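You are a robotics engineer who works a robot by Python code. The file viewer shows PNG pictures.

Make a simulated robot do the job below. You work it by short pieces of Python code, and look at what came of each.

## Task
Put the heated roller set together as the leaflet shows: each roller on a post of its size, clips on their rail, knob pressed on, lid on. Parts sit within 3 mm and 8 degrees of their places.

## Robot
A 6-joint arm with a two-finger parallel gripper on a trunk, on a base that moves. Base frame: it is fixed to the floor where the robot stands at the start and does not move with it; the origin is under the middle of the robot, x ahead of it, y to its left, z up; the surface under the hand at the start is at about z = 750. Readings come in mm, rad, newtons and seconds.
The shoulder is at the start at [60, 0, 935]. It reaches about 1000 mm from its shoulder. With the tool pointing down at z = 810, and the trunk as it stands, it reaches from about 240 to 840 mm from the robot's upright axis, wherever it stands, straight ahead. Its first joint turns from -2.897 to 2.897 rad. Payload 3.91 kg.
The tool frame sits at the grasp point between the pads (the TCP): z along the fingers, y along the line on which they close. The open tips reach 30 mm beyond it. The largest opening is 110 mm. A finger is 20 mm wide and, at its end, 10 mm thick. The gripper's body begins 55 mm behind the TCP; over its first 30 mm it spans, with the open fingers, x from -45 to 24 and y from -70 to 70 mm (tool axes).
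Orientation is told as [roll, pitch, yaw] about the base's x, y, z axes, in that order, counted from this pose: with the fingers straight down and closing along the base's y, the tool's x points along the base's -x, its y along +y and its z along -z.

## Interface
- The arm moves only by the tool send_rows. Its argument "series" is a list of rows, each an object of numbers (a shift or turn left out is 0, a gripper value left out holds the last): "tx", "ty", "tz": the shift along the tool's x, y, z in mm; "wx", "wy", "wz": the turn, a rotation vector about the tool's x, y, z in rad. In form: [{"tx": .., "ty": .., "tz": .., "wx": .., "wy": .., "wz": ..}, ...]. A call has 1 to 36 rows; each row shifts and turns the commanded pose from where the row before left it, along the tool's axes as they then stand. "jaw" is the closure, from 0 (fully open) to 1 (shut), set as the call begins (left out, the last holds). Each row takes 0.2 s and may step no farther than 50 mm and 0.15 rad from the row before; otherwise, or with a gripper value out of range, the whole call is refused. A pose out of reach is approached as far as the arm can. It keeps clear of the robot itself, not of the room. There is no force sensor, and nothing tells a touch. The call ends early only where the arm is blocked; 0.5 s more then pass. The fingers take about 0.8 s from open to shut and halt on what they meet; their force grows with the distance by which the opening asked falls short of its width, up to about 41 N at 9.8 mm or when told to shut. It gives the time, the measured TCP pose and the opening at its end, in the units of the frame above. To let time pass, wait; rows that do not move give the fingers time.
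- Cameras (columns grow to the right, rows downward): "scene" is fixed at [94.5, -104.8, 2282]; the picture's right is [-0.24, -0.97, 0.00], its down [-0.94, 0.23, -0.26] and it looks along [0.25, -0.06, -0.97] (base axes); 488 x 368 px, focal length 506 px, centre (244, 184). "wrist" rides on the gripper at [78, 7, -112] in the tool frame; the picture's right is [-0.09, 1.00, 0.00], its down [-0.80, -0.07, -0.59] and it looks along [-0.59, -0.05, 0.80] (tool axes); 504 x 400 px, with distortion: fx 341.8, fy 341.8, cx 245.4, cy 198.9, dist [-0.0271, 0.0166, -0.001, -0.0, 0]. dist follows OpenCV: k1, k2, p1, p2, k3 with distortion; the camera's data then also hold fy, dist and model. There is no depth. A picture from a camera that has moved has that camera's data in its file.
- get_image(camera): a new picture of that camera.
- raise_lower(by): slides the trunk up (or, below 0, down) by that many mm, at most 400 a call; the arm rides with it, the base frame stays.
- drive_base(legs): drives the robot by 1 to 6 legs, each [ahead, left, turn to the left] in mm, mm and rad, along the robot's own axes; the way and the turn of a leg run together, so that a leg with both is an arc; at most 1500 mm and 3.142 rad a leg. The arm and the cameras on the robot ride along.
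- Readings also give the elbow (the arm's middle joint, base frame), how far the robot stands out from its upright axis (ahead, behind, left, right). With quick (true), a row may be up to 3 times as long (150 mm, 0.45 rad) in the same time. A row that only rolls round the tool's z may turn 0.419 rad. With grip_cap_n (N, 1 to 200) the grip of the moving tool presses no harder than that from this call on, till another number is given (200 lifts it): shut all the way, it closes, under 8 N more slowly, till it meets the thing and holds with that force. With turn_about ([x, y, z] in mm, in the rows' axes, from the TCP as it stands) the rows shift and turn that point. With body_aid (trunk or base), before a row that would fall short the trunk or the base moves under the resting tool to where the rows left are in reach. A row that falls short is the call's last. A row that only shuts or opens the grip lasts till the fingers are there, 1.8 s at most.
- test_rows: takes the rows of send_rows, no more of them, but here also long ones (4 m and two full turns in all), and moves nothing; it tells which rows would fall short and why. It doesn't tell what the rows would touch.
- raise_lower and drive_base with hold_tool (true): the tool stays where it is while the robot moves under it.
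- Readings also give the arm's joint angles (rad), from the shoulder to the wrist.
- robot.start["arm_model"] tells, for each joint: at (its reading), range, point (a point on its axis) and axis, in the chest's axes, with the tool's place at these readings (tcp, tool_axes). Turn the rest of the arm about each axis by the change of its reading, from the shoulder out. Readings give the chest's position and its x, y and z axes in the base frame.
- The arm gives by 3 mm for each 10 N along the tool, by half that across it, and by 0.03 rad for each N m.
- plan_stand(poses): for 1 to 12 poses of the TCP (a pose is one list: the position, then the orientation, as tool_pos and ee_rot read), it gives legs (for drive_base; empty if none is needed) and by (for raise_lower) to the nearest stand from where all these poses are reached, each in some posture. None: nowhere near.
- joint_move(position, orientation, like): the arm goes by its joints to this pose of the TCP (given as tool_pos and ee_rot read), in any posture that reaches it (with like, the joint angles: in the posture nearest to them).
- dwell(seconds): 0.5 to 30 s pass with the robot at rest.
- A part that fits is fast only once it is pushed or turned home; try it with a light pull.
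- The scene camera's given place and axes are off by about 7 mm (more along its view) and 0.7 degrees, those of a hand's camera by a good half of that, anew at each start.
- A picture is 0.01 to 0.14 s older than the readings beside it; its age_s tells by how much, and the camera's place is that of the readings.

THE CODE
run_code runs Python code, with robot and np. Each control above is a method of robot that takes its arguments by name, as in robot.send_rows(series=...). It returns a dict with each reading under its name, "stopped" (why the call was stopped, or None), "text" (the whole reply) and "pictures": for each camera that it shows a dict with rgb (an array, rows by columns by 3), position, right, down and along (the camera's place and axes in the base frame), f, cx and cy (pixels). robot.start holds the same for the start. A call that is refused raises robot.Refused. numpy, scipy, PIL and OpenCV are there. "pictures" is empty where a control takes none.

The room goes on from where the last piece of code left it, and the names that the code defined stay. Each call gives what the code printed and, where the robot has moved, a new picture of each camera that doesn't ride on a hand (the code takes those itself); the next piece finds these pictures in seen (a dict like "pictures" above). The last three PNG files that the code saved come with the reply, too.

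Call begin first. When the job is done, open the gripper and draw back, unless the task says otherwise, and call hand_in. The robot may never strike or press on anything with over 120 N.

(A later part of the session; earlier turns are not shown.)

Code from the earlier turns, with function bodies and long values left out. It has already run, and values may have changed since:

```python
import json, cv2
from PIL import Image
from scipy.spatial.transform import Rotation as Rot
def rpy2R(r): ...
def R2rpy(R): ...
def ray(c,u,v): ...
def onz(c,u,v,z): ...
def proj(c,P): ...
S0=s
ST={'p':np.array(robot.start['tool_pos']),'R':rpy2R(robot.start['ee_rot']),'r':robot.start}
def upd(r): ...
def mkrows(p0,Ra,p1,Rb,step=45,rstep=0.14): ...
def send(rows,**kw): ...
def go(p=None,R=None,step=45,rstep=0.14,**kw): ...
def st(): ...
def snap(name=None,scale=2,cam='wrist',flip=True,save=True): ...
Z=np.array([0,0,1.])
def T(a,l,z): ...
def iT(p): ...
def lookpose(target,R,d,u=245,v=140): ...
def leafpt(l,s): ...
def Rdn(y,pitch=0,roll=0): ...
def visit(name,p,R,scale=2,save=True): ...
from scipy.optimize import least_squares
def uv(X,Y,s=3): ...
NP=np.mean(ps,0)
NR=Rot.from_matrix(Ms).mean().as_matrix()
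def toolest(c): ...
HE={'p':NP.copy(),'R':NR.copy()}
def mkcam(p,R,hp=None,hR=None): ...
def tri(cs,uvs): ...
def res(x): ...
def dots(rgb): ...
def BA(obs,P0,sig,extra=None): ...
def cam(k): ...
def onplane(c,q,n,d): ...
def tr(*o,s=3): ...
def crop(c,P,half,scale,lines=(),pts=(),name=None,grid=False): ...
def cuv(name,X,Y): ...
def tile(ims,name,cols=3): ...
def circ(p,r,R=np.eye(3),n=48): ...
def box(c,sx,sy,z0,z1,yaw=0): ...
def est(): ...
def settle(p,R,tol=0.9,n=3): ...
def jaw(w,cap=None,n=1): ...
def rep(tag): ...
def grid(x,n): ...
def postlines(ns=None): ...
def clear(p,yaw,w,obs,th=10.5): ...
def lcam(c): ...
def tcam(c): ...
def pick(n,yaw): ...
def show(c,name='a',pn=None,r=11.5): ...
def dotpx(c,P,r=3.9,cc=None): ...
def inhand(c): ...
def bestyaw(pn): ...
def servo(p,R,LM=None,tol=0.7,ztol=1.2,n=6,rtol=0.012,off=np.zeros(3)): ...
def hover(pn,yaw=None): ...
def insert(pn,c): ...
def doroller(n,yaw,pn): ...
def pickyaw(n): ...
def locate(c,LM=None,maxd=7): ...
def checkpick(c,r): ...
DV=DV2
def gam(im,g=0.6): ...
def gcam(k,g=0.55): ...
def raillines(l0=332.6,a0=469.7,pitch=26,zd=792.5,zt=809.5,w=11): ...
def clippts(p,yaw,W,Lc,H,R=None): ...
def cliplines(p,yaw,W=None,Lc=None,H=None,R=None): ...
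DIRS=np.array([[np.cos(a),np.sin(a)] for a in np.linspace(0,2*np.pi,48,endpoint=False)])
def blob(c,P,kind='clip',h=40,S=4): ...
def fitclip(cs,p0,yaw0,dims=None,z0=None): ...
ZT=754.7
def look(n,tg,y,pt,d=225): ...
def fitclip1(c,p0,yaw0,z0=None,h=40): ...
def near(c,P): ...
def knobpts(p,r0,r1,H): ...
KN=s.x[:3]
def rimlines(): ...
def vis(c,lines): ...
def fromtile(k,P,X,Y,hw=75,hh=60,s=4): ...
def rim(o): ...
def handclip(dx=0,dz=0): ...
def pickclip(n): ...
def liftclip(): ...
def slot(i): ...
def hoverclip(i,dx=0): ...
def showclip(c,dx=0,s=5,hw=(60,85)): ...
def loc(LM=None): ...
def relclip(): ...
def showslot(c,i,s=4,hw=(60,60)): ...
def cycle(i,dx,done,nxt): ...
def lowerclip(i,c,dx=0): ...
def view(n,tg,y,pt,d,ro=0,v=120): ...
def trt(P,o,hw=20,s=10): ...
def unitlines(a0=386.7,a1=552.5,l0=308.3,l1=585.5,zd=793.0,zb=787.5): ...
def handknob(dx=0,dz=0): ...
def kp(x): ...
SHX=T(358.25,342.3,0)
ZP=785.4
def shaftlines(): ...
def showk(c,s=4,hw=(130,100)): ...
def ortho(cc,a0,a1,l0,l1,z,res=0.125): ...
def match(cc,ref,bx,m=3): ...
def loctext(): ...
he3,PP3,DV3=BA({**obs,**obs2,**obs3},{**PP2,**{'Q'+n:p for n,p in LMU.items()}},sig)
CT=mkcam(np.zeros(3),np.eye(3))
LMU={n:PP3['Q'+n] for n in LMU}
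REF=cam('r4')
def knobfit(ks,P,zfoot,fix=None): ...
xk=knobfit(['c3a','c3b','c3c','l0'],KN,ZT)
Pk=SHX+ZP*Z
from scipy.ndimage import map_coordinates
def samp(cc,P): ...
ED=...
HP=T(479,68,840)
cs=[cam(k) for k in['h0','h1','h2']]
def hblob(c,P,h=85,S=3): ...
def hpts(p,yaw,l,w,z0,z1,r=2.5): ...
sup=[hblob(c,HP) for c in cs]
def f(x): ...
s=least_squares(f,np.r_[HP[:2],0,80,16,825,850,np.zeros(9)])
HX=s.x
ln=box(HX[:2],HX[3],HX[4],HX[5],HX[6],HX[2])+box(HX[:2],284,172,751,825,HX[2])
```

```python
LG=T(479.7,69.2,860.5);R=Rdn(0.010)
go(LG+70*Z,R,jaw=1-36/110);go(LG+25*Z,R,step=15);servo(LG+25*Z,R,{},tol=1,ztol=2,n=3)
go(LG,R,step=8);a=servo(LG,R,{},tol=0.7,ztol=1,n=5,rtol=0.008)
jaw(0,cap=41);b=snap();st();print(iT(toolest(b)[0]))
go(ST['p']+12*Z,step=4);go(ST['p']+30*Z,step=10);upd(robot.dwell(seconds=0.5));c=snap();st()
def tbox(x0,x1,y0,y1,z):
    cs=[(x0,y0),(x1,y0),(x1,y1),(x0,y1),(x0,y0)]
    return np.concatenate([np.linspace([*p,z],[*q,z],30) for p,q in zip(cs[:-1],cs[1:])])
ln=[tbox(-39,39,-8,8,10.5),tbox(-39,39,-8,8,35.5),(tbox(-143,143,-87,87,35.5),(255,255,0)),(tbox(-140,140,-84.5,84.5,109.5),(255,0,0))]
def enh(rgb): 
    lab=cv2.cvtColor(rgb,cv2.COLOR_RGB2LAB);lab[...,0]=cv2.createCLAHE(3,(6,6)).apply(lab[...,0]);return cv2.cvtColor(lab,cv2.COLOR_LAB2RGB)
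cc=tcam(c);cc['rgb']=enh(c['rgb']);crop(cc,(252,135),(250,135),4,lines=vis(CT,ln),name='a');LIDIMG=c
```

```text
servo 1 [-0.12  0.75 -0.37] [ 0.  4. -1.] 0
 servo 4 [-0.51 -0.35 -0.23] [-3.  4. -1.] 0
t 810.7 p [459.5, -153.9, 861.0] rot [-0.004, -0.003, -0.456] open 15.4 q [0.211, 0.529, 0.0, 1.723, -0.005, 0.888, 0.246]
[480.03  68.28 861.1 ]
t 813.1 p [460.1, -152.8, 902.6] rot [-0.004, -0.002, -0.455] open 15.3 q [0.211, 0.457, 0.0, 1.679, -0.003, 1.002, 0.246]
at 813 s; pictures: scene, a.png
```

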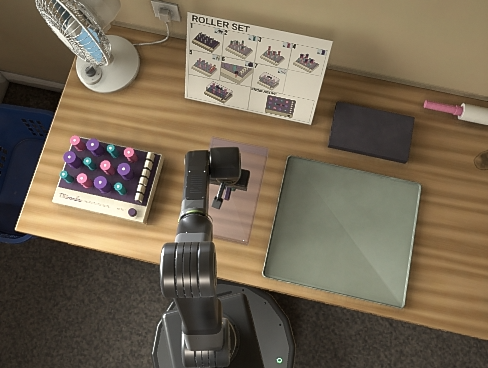

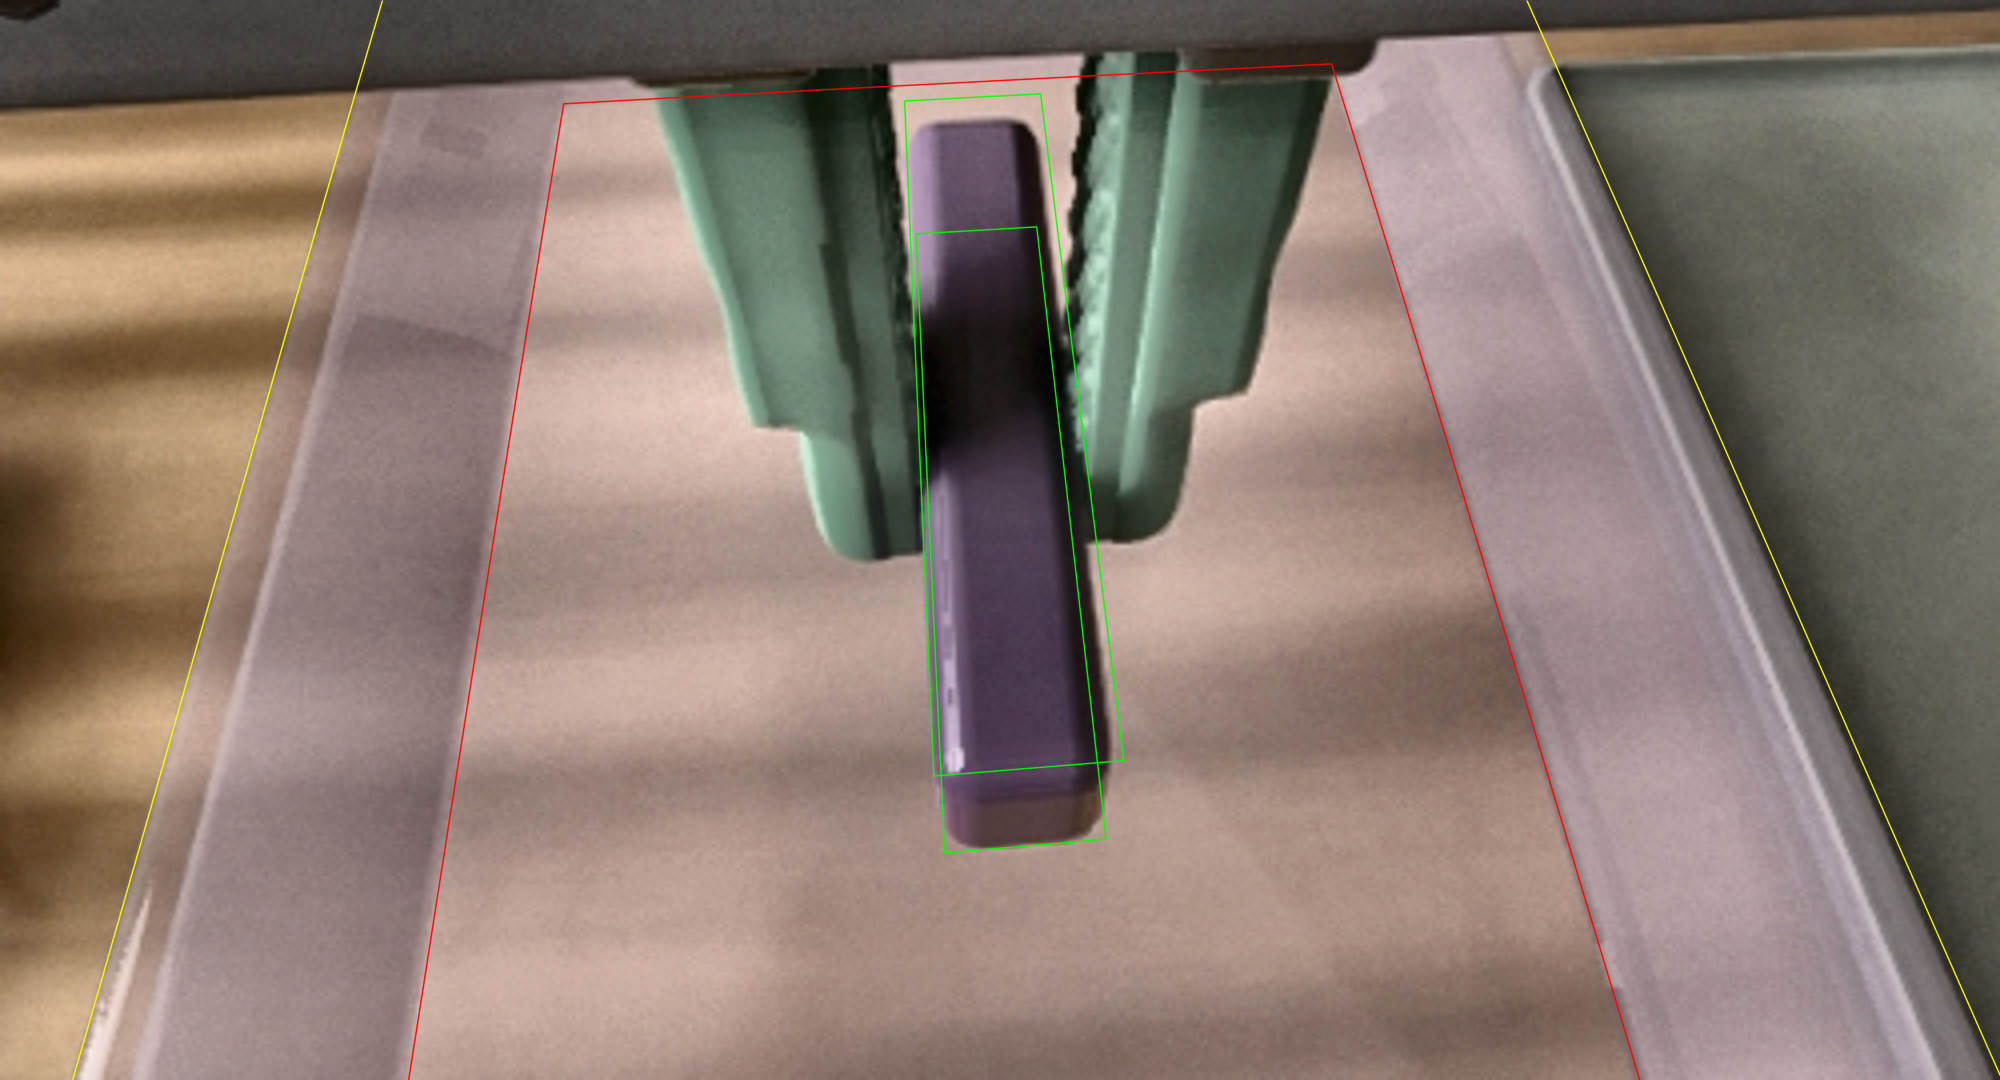

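```python
ZR=109.8
def rimedges(c,verbose=True):
    cc=tcam(c);out={}
    for nm,sg in(('L',1),('R',-1)):
        res=[]
        for x0 in range(-130,40,20):
            d=np.arange(79,91,0.1);pr=np.mean([samp(cc,np.array([[x,sg*y,ZR] for y in d]))[0] for x in np.arange(x0,x0+20,1.)],0)
            g=np.linalg.norm(np.gradient(cv2.GaussianBlur(pr,(1,0),0,sigmaY=4) if False else __import__('scipy.ndimage').ndimage.gaussian_filter1d(pr,4,axis=0),axis=0),axis=1);res.append((x0+10,sg*d[g.argmax()]))
        out[nm]=np.array(res)
        if verbose:print(nm,out[nm][:,1],np.polyfit(*out[nm].T,1)*[1000,1])
    for y0,y1 in((72,82),(-5,12)):
        d=np.arange(-150,-132,0.1);pr=np.mean([samp(cc,np.array([[x,y,ZR] for x in d]))[0] for y in np.arange(y0,y1,0.5)],0)
        from scipy.ndimage import gaussian_filter1d as gf
        g=np.linalg.norm(np.gradient(gf(pr,6,axis=0),axis=0),axis=1);print('far',y0,d[g.argmax()].round(1),pr[::15].round(0).tolist())
    return out
rimedges(LIDIMG);
cc=tcam(LIDIMG);cc['rgb']=enh(LIDIMG['rgb'])
tile([crop(cc,np.array(P,float),(40,22),10,lines=vis(CT,ln[3:])) for P in([-140,80,ZR],[-140,0,ZR])],'a',2)
```

```text
L [86.  85.1 86.2 85.2 86.3 86.3 86.3 85.3 88.5] [ 9.92 86.53]
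R [-79.9 -85.4 -84.8 -85.3 -85.2 -85.3 -85.1 -85.3 -85.1] [-17.58 -85.3 ]
far 72 -147.0 [[64.0, 58.0, 54.0], [63.0, 53.0, 48.0], [104.0, 88.0, 85.0], [144.0, 124.0, 123.0], [144.0, 121.0, 121.0], [145.0, 122.0, 122.0], [146.0, 123.0, 120.0], [153.0, 128.0, 120.0], [156.0, 131.0, 120.0], [156.0, 130.0, 119.0], [157.0, 131.0, 120.0], [157.0, 131.0, 120.0]]
far -5 -147.2 [[63.0, 56.0, 52.0], [63.0, 52.0, 48.0], [109.0, 92.0, 89.0], [142.0, 120.0, 119.0], [141.0, 118.0, 117.0], [141.0, 118.0, 117.0], [141.0, 118.0, 113.0], [145.0, 121.0, 112.0], [145.0, 120.0, 109.0], [146.0, 119.0, 108.0], [146.0, 120.0, 109.0], [146.0, 120.0, 109.0]]
at 813 s; pictures: a.png
```

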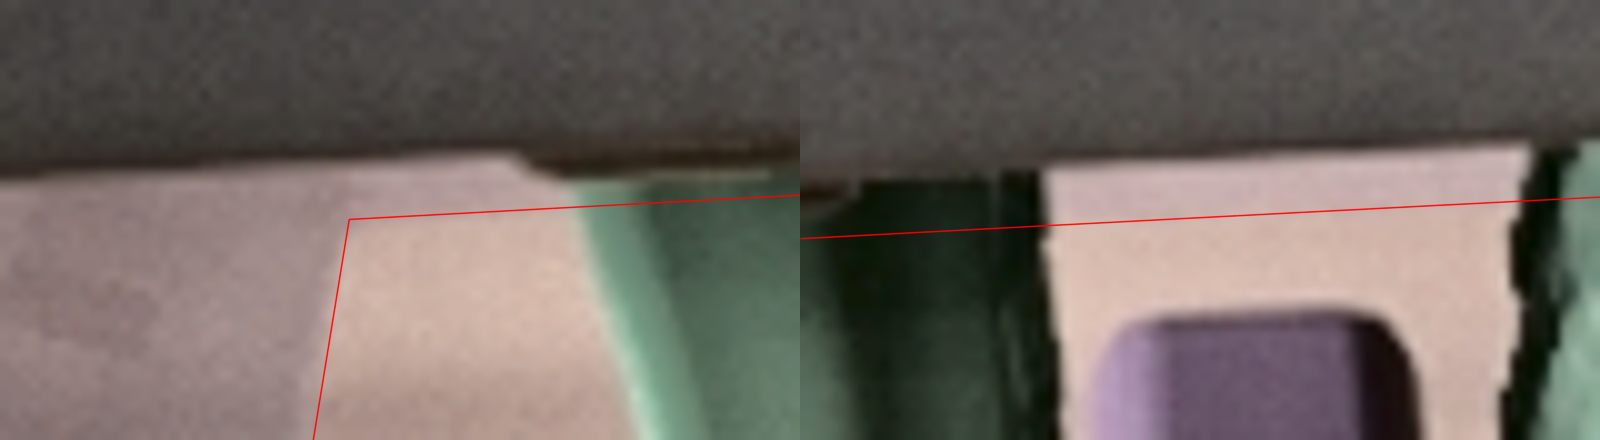

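```python
go(T(479,70,990),Rdn(0),step=20)
RLID=Rdn(np.pi/2+0.001);LT=T(469.45,447.0,0)
print(robot.test_rows(series=mkrows(ST['p'],ST['R'],LT+990*Z,RLID,step=100,rstep=0.4))['text'])
go(T(470,200,990),RLID,step=20,rstep=0.08);go(LT+990*Z,RLID,step=20)
c=servo(LT+985*Z,RLID,LMU,tol=1.2,ztol=3,n=3,off=np.array([0,0,ZR]));st()
def showlid(c,name='a',s=4):
    cc=lcam(c);cc['rgb']=gam(c['rgb'],0.8)
    ln=[tbox(-140.5,140.5,-85.2,85.2,ZR)];ln=[((cc['tR']@x.T).T+cc['tp'],(255,0,0)) for x in ln]+unitlines(386.4,552.5,308.5,585.5,792.5,785.4)[1:2]+[circ(p,3.9) for p in LMU.values()]
    return crop(cc,(252,135),(200,135),s,lines=vis(cc,ln),name=name)
showlid(c);
```

```text
every row is in reach
 servo 1 [-1.09  0.21  0.06] [-5.  1. -0.] 2
t 823.2 p [619.9, 188.1, 986.0] rot [-0.006, -0.001, 1.108] open 15.3 q [-0.436, 0.695, 0.0, 1.037, -0.003, 1.405, -0.672]
at 823 s; pictures: scene, a.png
```

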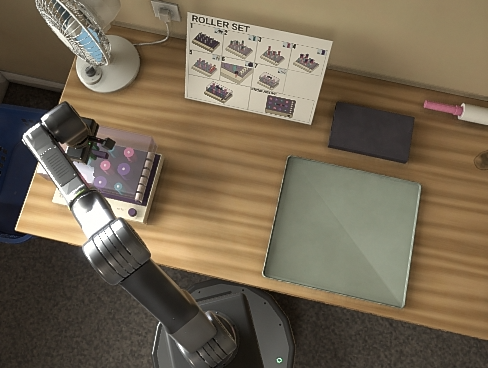

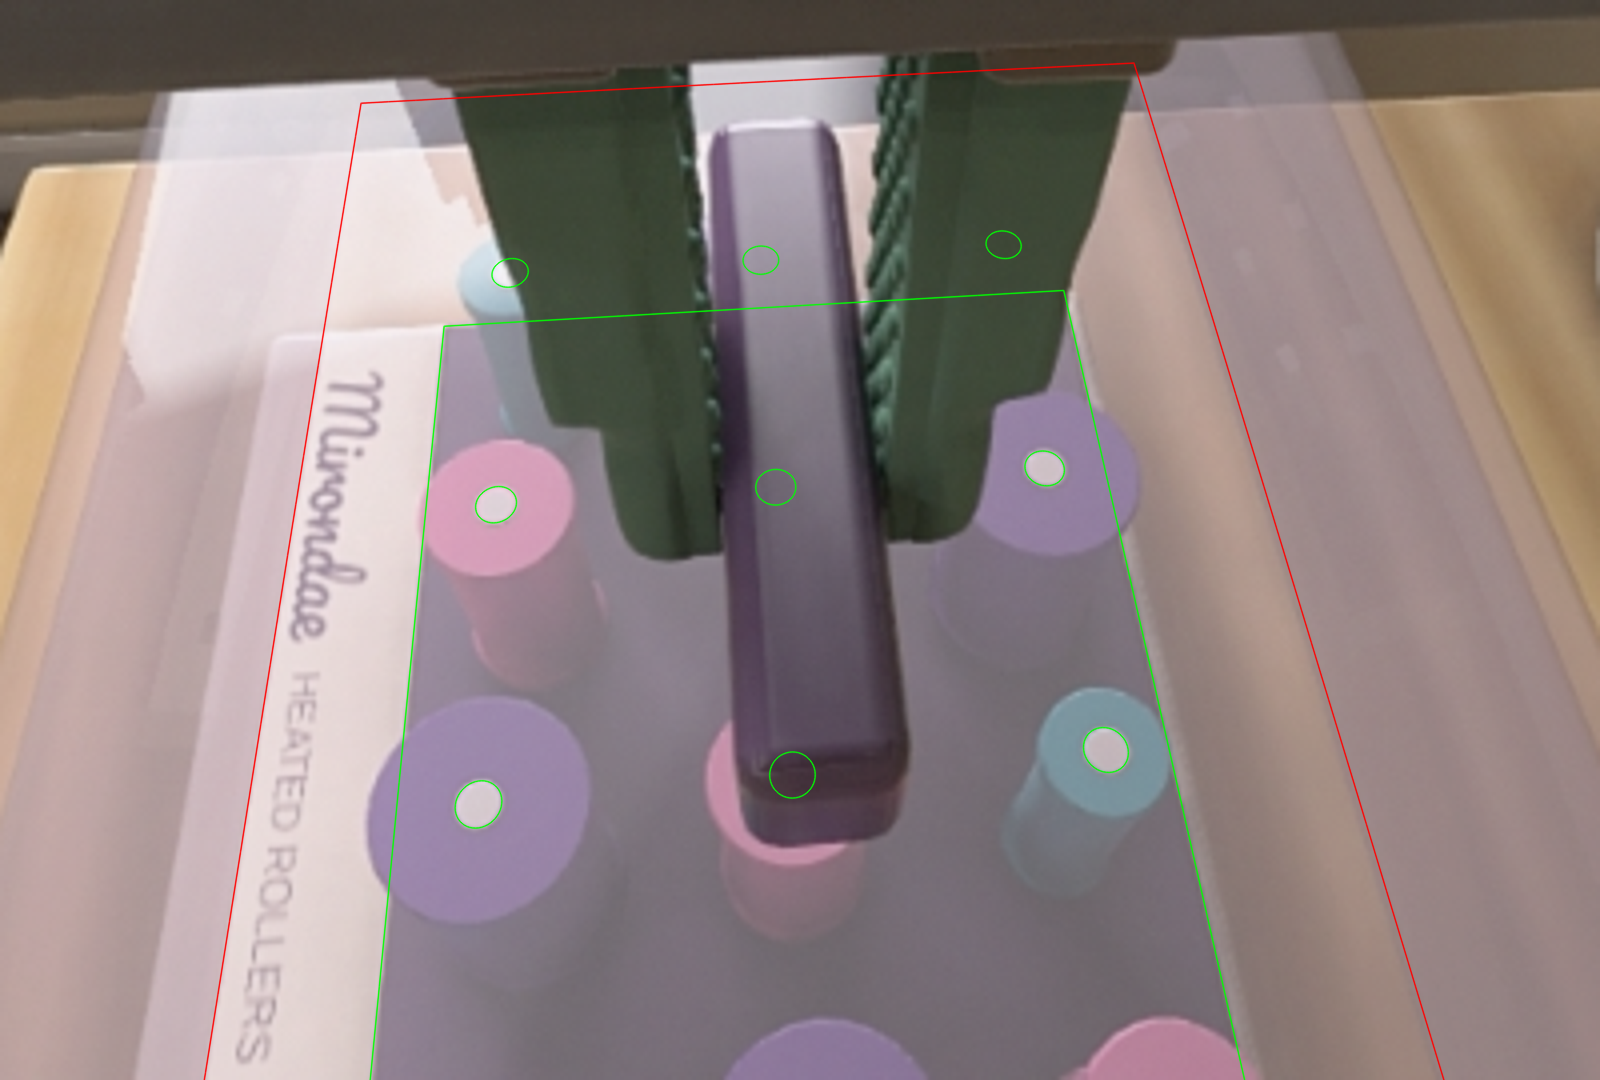

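```python
go(LT+945*Z,RLID,step=8);c=servo(LT+945*Z,RLID,LMU,tol=1.5,ztol=3,n=3,off=np.array([0,0,ZR]))
go(LT+908*Z,RLID,step=6);c=servo(LT+908*Z,RLID,LMU,tol=0.6,ztol=1.5,n=8,off=np.array([0,0,ZR]),rtol=0.006);st()
def corners(c): return np.array([iT(c['lp']+c['lR']@np.array([sx*140.5,sy*85.2,ZR])) for sx in(1,-1) for sy in(1,-1)])
print(corners(c));showlid(c);
```

```text
servo 1 [-0.17 -0.13 -0.35] [-5.  0. -0.] 1
 servo 5 [-0.34  0.34 -0.17] [-4. -1. -0.] 0
t 829.5 p [619.2, 190.0, 908.2] rot [-0.002, 0.001, 1.109] open 15.3 q [-0.438, 0.764, 0.0, 1.143, -0.003, 1.232, -0.668]
[[384.68 306.11 798.16]
 [555.08 306.22 798.76]
 [384.5  587.11 797.98]
 [554.9  587.22 798.58]]
at 830 s; pictures: scene, a.png
```

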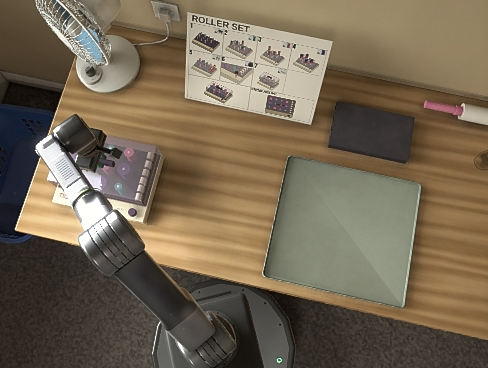

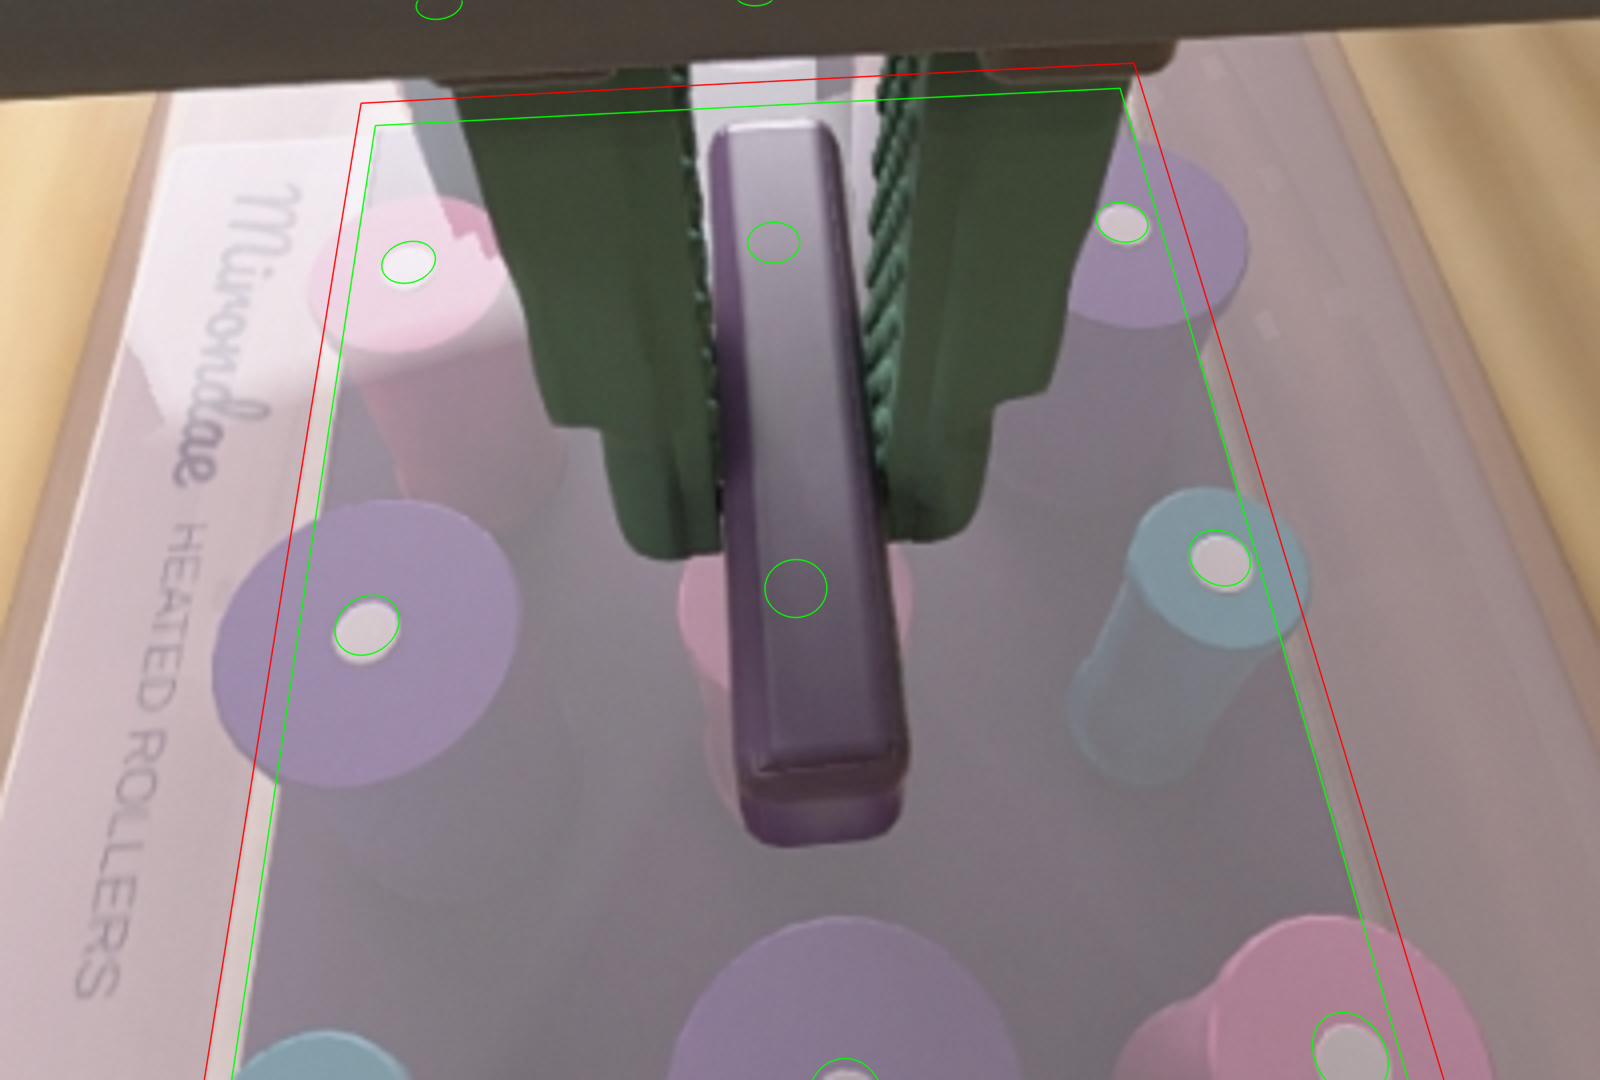

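```python
def loclid(names=('f2','b2','b1','f1','b3','m3')):
    c=snap();p,R=toolest(c);cc=mkcam(p,R);g=cv2.GaussianBlur(c['rgb'].astype(np.float32).min(2),(0,0),0.6);Ps=[];qs=[]
    for n in names:
        P=LMU[n];q=proj(cc,P)[0];qi=proj(cc,circ(P,3.5,n=24))-.5;qo=proj(cc,circ(P,4.7,n=24))-.5
        if qo.min()<7 or qo[:,1].max()>240: continue
        best=(-1,None)
        D=np.array([(dx,dy) for dx in np.arange(-5,5.01,0.2) for dy in np.arange(-5,5.01,0.2)])
        def S(qq): 
            w=qq[None]+D[:,None];return map_coordinates(g,[w[...,1],w[...,0]],order=1)
        d=S(qi)-S(qo);sc=d.mean(1);i=sc.argmax()
        if d[i].min()>10: Ps.append(P);qs.append(q+D[i])
    x=np.zeros(6)
    if Ps:
        def f(x): return np.concatenate([((proj(mkcam(p+x[:3],R@Rot.from_rotvec(x[3:]/1000).as_matrix()),np.array(Ps))-np.array(qs))/0.3).ravel(),x[:3]/0.6,x[3:]/1.5])
        x=least_squares(f,x,loss='soft_l1').x
    c['lp']=p+x[:3];c['lR']=R@Rot.from_rotvec(x[3:]/1000).as_matrix()
    c['e']=iT(c['lp']+c['lR']@np.array([0,0,ZR])-LT-ZP*Z);c['w']=Rot.from_matrix(c['lR'].T@RLID).as_rotvec()
    print('  rim',c['e'],(1000*c['w']).round(1),len(Ps));return c
for i in range(6):
    c=loclid();e=c['e']
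    if np.hypot(e[0],e[1])<0.6:break
    t=c['lR'].T@T(-0.7*e[0],-0.7*e[1],0);send([dict(tx=t[0],ty=t[1])])
zc=e[2]
for zt in(6,2):
    dz=zc-zt;send([dict(tz=dz/3)]*3);zc=zt;c=loclid()
    if c['e'][2]-zc>2.2: print('resists');break
print(corners(c));showlid(c,s=3);
```

```text
rim [ 0.32  0.54 12.89] [-3.5 -0.3 -1.8] 4
  rim [ 0.1  -0.38 12.83] [-3.  -1.2 -0.7] 4
  rim [ 0.51 -1.02  6.89] [-2.7 -0.1 -0.8] 4
  rim [ 0.42 -0.12  2.85] [-3.1  1.  -0.3] 4
[[384.77 306.32 787.84]
 [555.17 306.44 788.37]
 [384.57 587.32 788.13]
 [554.96 587.44 788.66]]
at 832 s; pictures: scene, a.png
```

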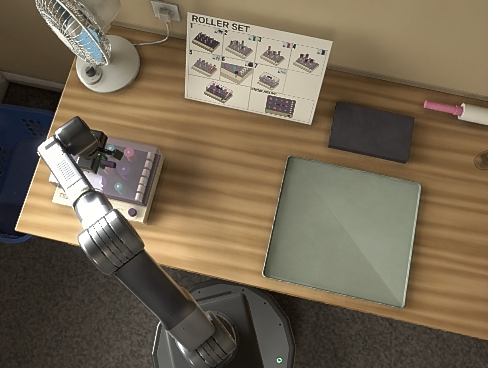

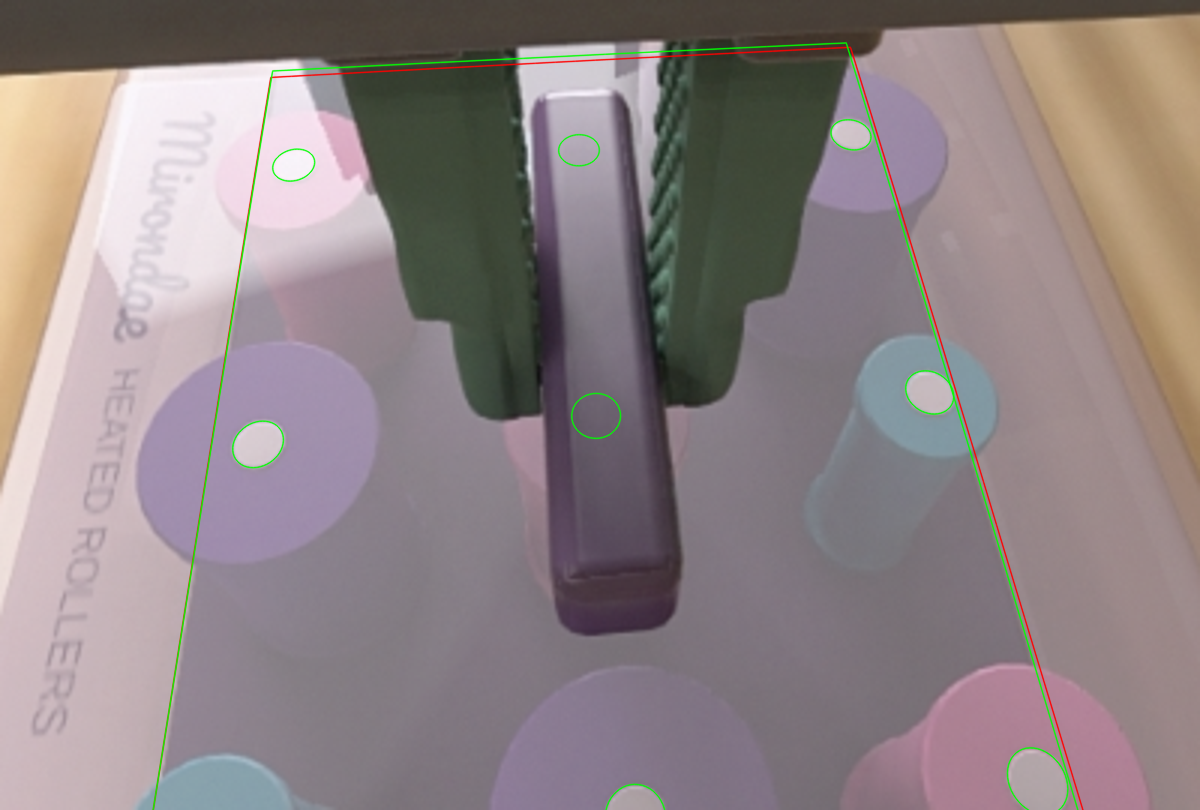

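```python
zc=c['e'][2]
for i in range(6):
    send([dict(tz=1)]*2);zc-=2;c=loclid();F=(c['e'][2]-zc)/0.3;print('cmd',round(zc,1),'force~',round(F),ST['r']['opening'])
    if F>22:break
print(corners(c));showlid(c,s=3);
```

```text
rim [ 0.72 -0.21  1.67] [-1.7  1.6 -0.6] 4
cmd 0.8 force~ 3 15.3
  rim [ 0.28 -0.25  1.76] [-2.3  1.5 -1.5] 4
cmd -1.2 force~ 10 15.3
  rim [ 0.23 -0.33  1.82] [-2.3  1.4 -1.3] 4
cmd -3.2 force~ 17 15.3
  rim [ 0.3  -0.25  1.72] [-2.4  1.4 -1.1] 4
cmd -5.2 force~ 23 15.3
[[384.54 306.26 786.72]
 [554.94 306.25 787.13]
 [384.56 587.26 787.11]
 [554.96 587.25 787.52]]
at 834 s; pictures: scene, a.png
```

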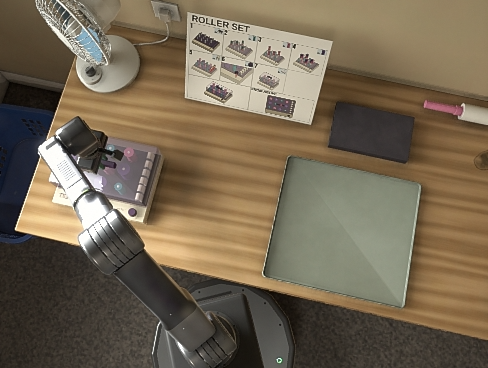

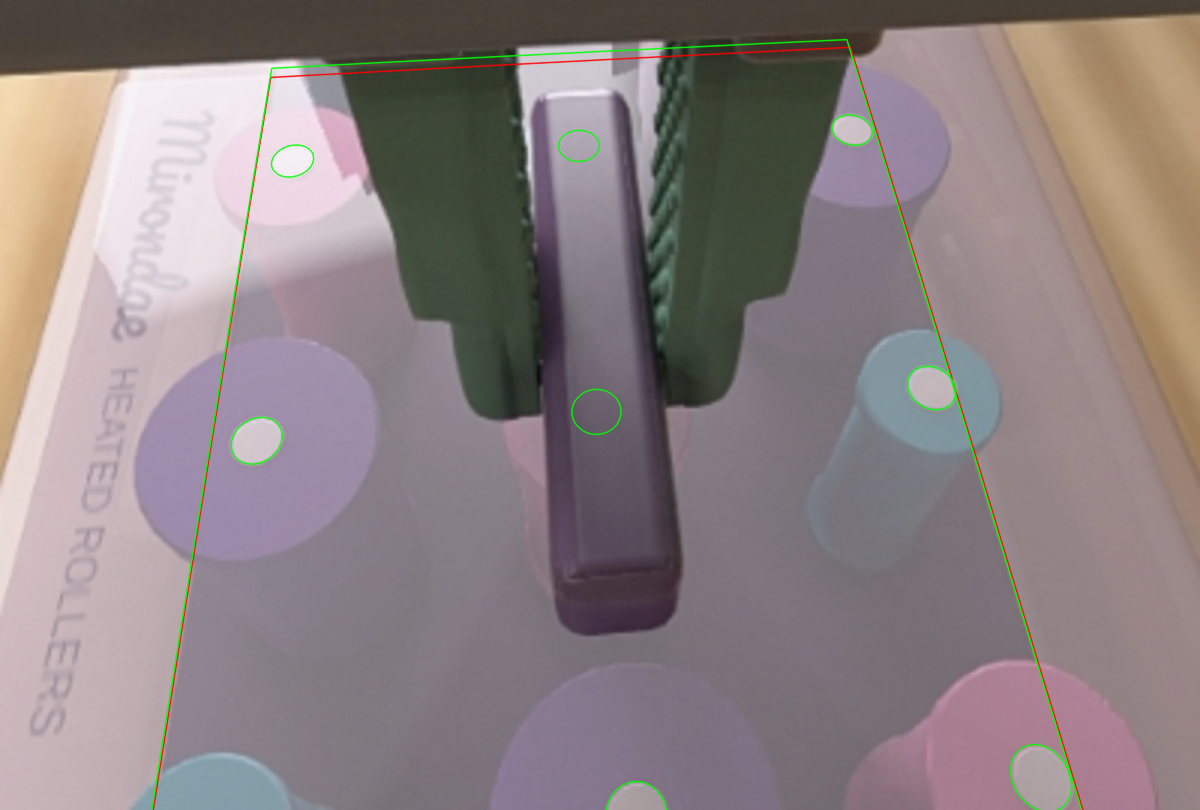

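```python
for dz in(2,2,-6,-5,-1.5,-1.5):
    send([dict(tz=dz/2)]*2);zc-=dz;c=loclid();F=(c['e'][2]-zc)/0.3;print('cmd',round(zc,1),'force~',round(F),ST['r']['opening'],ST['r']['tool_pos'][2])
showlid(c,s=3);
```

```text
rim [ 0.28 -0.29  1.76] [-2.3  1.5 -1.1] 4
cmd -7.2 force~ 30 15.3 897.0
  rim [ 0.3  -0.29  1.76] [-2.4  1.5 -1.2] 4
cmd -9.2 force~ 36 15.3 897.0
  rim [ 0.3  -0.29  1.76] [-2.4  1.5 -1.2] 4
cmd -3.2 force~ 16 15.3 897.0
  rim [ 0.32 -0.39  1.74] [-3.   1.4 -0.8] 3
cmd 1.8 force~ 0 15.3 897.0
  rim [ 0.79 -0.43  1.88] [-2.7 -1.   0.4] 4
cmd 3.3 force~ -5 15.3 897.3
  rim [-0.04 -0.44  4.38] [-2.6 -1.3 -0.3] 4
cmd 4.8 force~ -2 15.3 900.5
at 838 s; pictures: scene, a.png
```

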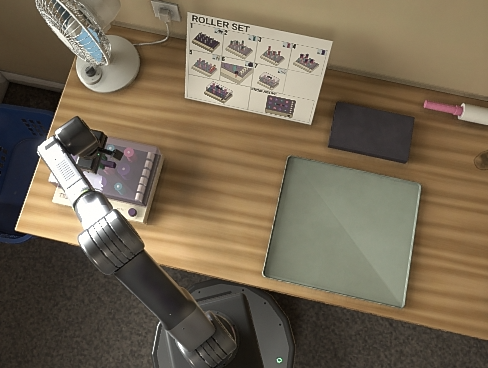

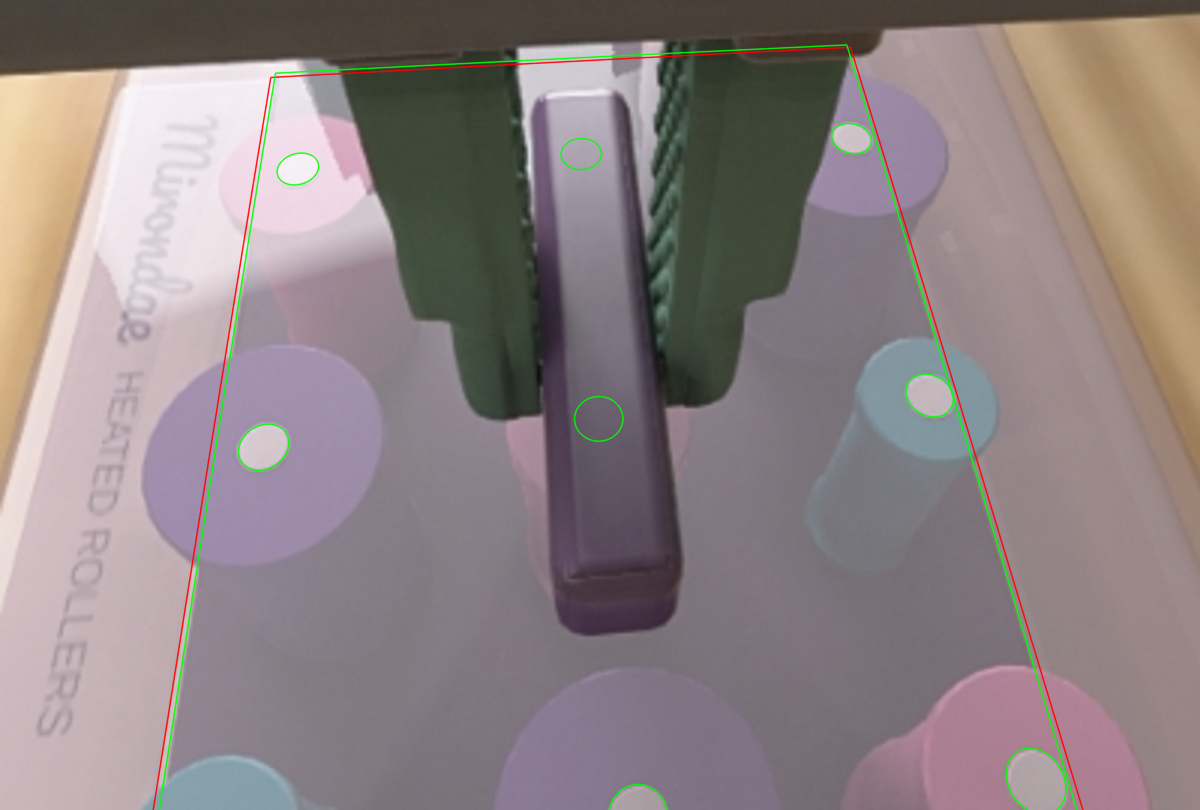

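```python
zc=c['e'][2]
for dz in(3,3,2):
    send([dict(tz=dz/3)]*3);zc-=dz;c=loclid()
send([dict(tz=-(1.0-zc)/2)]*2);c=loclid();print(corners(c))
jaw(40);c=loclid();send([dict(tz=-10)]*3+[dict(tz=-25)]*2);jaw(110)
FV=[('f0',1.57,-0.35,T(470,330,805),300),('f1',0,-0.4,T(400,360,805),290),('f2',0,-0.35,T(400,540,805),290),('f3',0,0.1,T(455,447,840),400)]
for n,y,pt,tg,d in FV:
    R=Rdn(y,pt);p=lookpose(tg,R,d,v=115);print(n,iT(p),min((p+R@np.array([0,s*65,30]))[2] for s in(1,-1)))
    go(ST['p']*[1,1,0]+[0,0,max(ST['p'][2],985)]);go(p*[1,1,0]+[0,0,max(p[2],985)],R)
    visit(n,p,R,save=False)
ln=box(LT,175.4,286,785.4,859.5)
ims=[crop(k,(252,120),(240,120),2,lines=vis(cam(k),ln[:1])) for k in['f0','f1','f2']]+[crop('f3',(252,120),(240,120),2)]
tile(ims,'a',2)
tile([crop(gcam(k,0.8),P,(36,30),8,lines=[]) for k,P in[('f0',T(384,306,790)),('f0',T(555,306,790)),('f1',T(384,306,790)),('f2',T(384,588,790))]],'b',2)
```

```text
rim [ 0.45 -0.35  2.3 ] [-3.1 -0.8 -0.2] 4
  rim [0.42 0.04 1.62] [-1.3  1.7  0.9] 4
  rim [0.43 0.06 1.59] [-1.5  1.7  1. ] 4
  rim [ 0.43 -0.1   1.65] [-1.4  0.8  0.8] 4
[[384.93 306.25 786.81]
 [555.33 306.56 787.06]
 [384.42 587.25 787.04]
 [554.82 587.56 787.29]]
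  rim [ 0.27 -0.54 -0.49] [-1.3 -0.4  0.9] 2
f0 [465.24 237.97 948.21] 920.0272298568098
t 847.5 p [521.7, 6.1, 945.9] rot [0.001, -0.348, 1.108] open 109.8 q [-0.009, 0.415, 0.0, 1.56, 0.363, 1.031, -1.265]
f1 [308.06 364.29 936.43] 908.7957952518441
t 854.6 p [436.9, 187.8, 935.7] rot [0.004, -0.4, -0.466] open 109.8 q [-0.78, 0.342, 0.0, 1.874, -0.51, 0.855, 1.571]
f2 [314.74 544.29 940.86] 912.6774832245088
t 858.6 p [523.9, 347.1, 941.7] rot [-0.002, -0.349, -0.468] open 109.8 q [-0.866, 0.67, 0.0, 1.314, -0.382, 1.103, 1.497]
f3 [ 405.43  455.61 1104.61] 1074.7615474325262
t 861.9 p [566.2, 225.8, 1104.9] rot [0.003, 0.101, -0.466] open 109.8 q [-0.504, 0.588, 0.0, 0.86, 0.087, 1.745, 0.983]
at 862 s; pictures: scene, a.png, b.png
```

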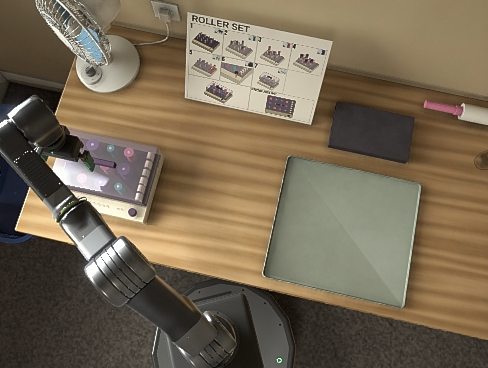

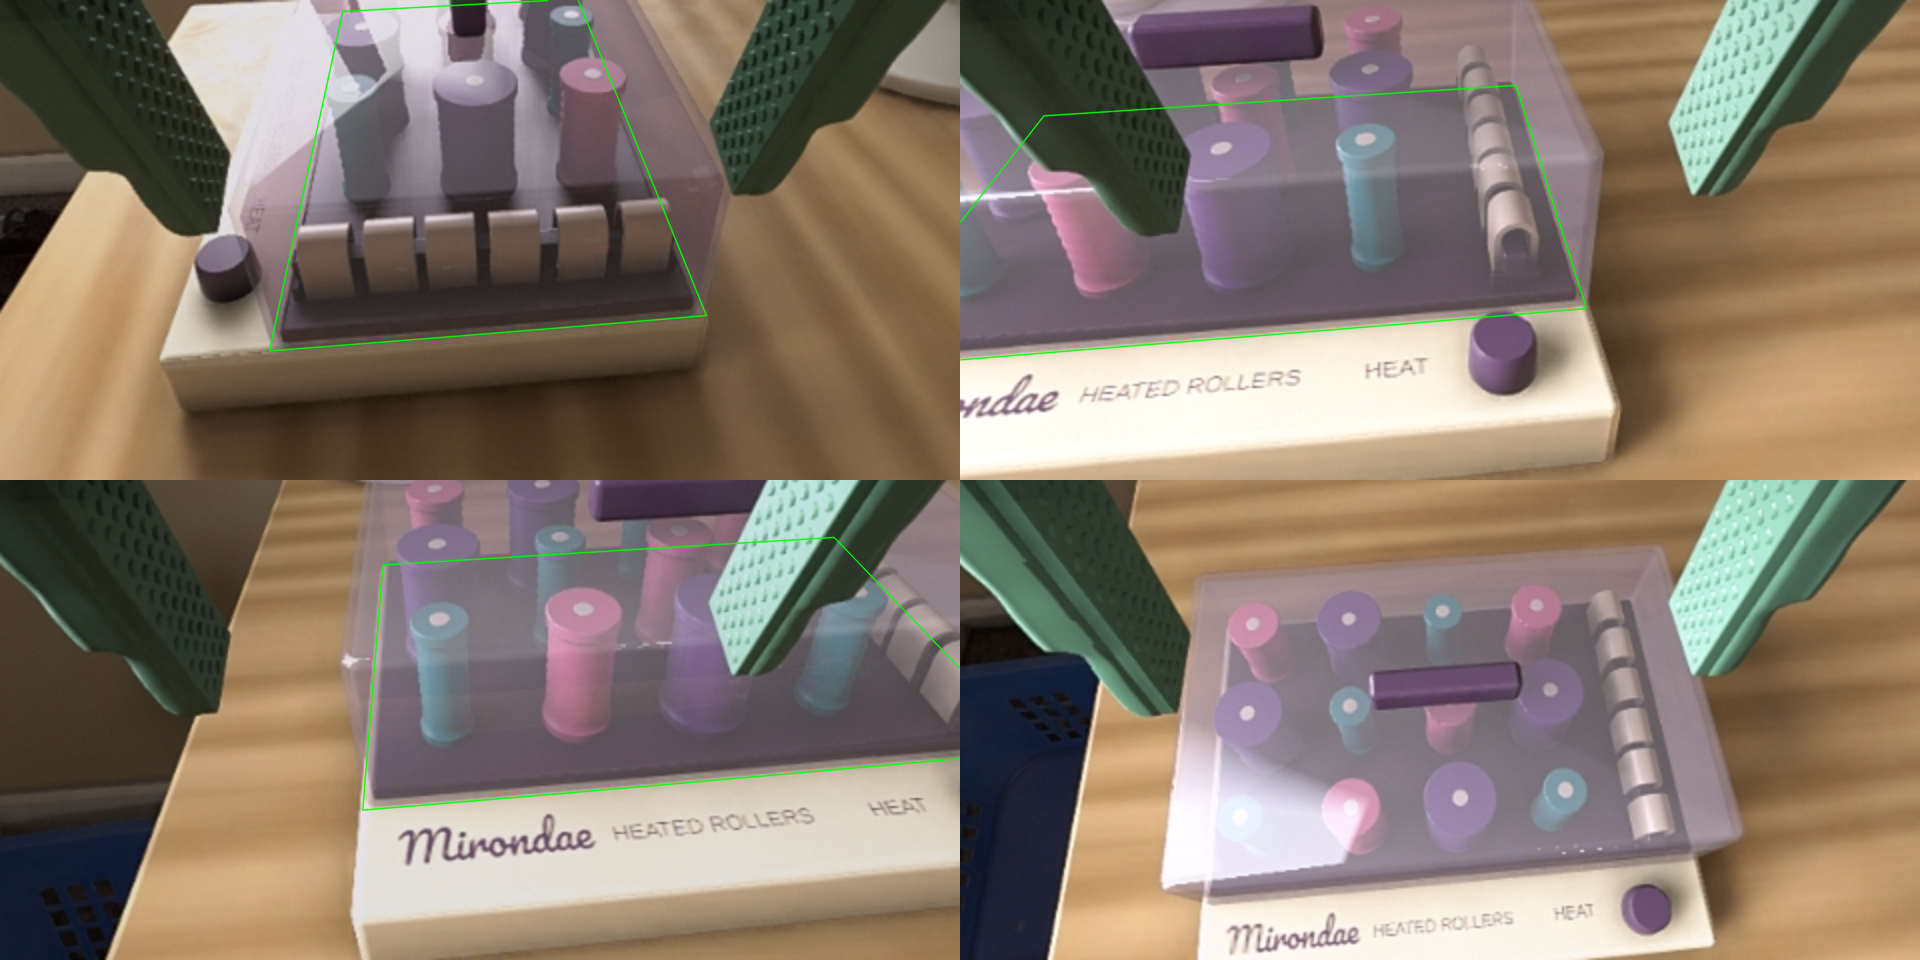

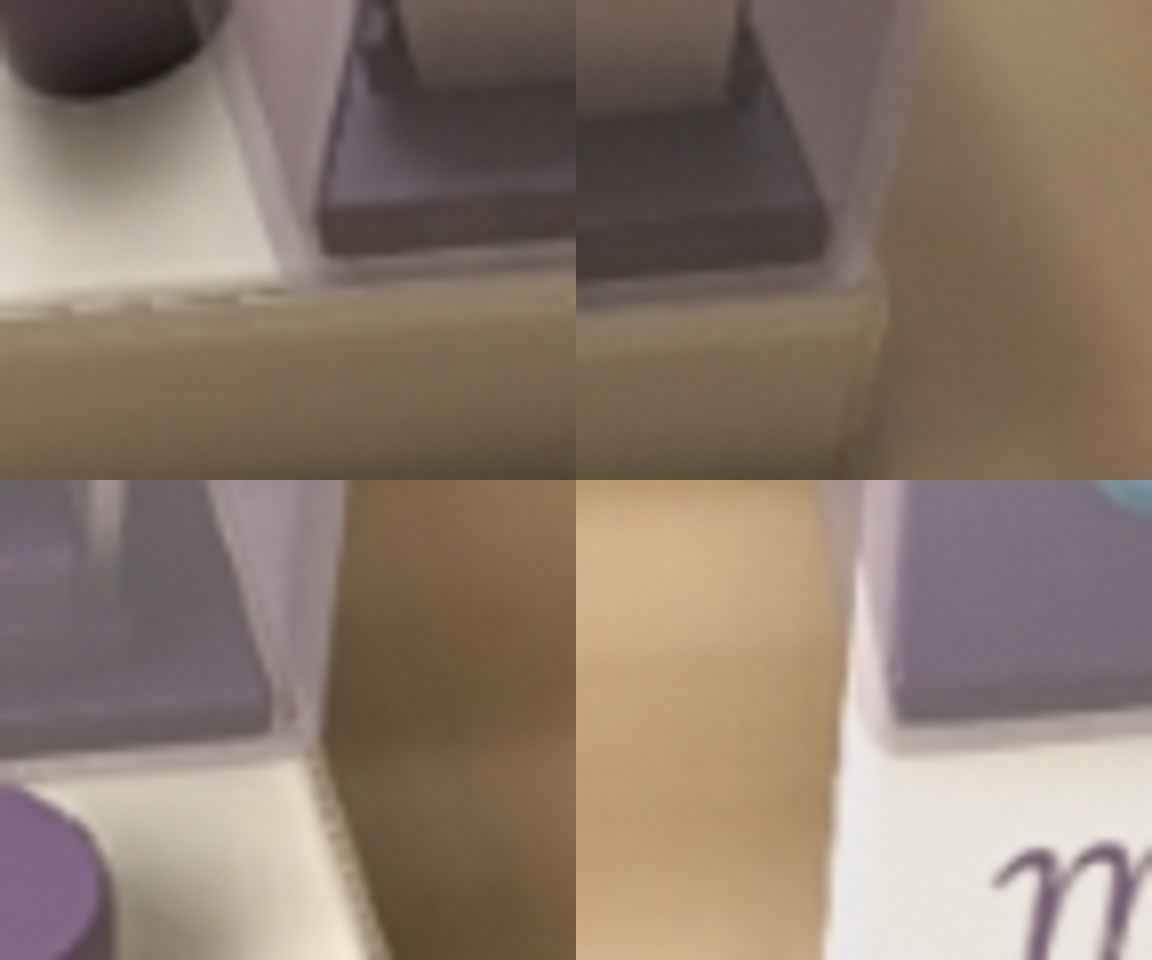

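```python
go(T(430,100,1080),Rdn(0));upd(robot.dwell(seconds=2));st()
e=snap(cam='scene')
Image.fromarray(np.hstack([S0['rgb'],e['rgb']])).resize((1952,736),Image.LANCZOS).save('a.png')
```

```text
t 866.0 p [428.2, -106.8, 1080.0] rot [-0.001, 0.004, -0.464] open 109.8 q [0.11, 0.168, 0.0, 1.491, 0.0, 1.487, 0.354]
at 866 s; pictures: scene, a.png
```

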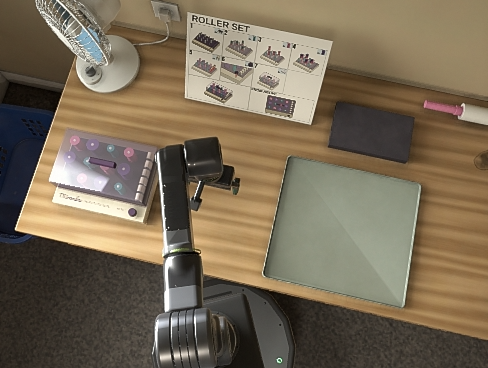

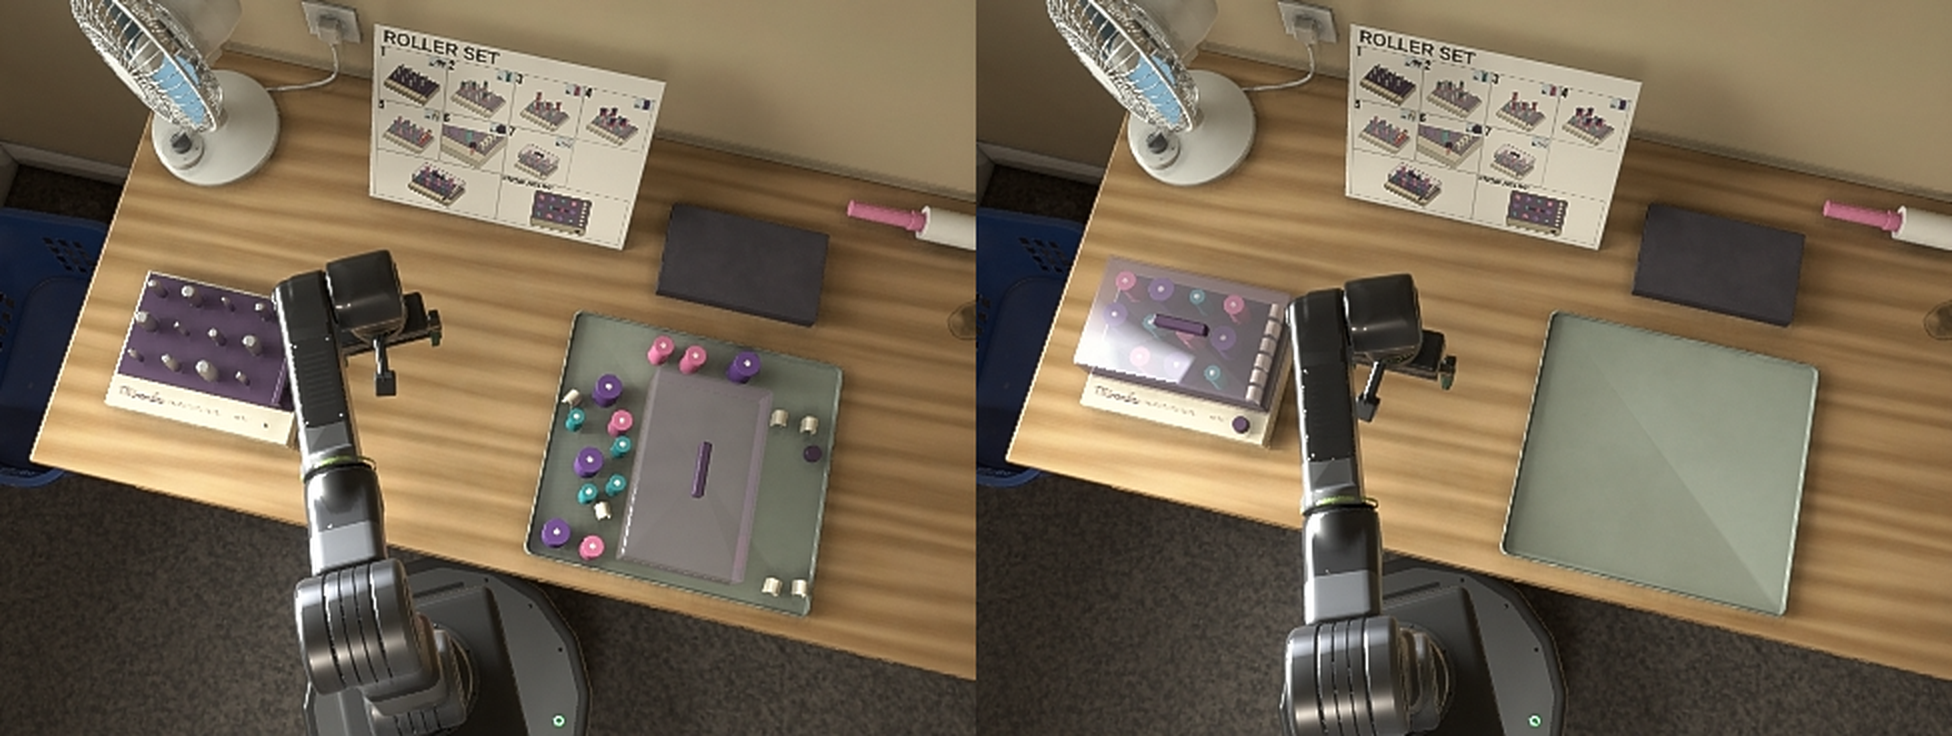

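Request:
hand_in()

```text
Handed in.
```

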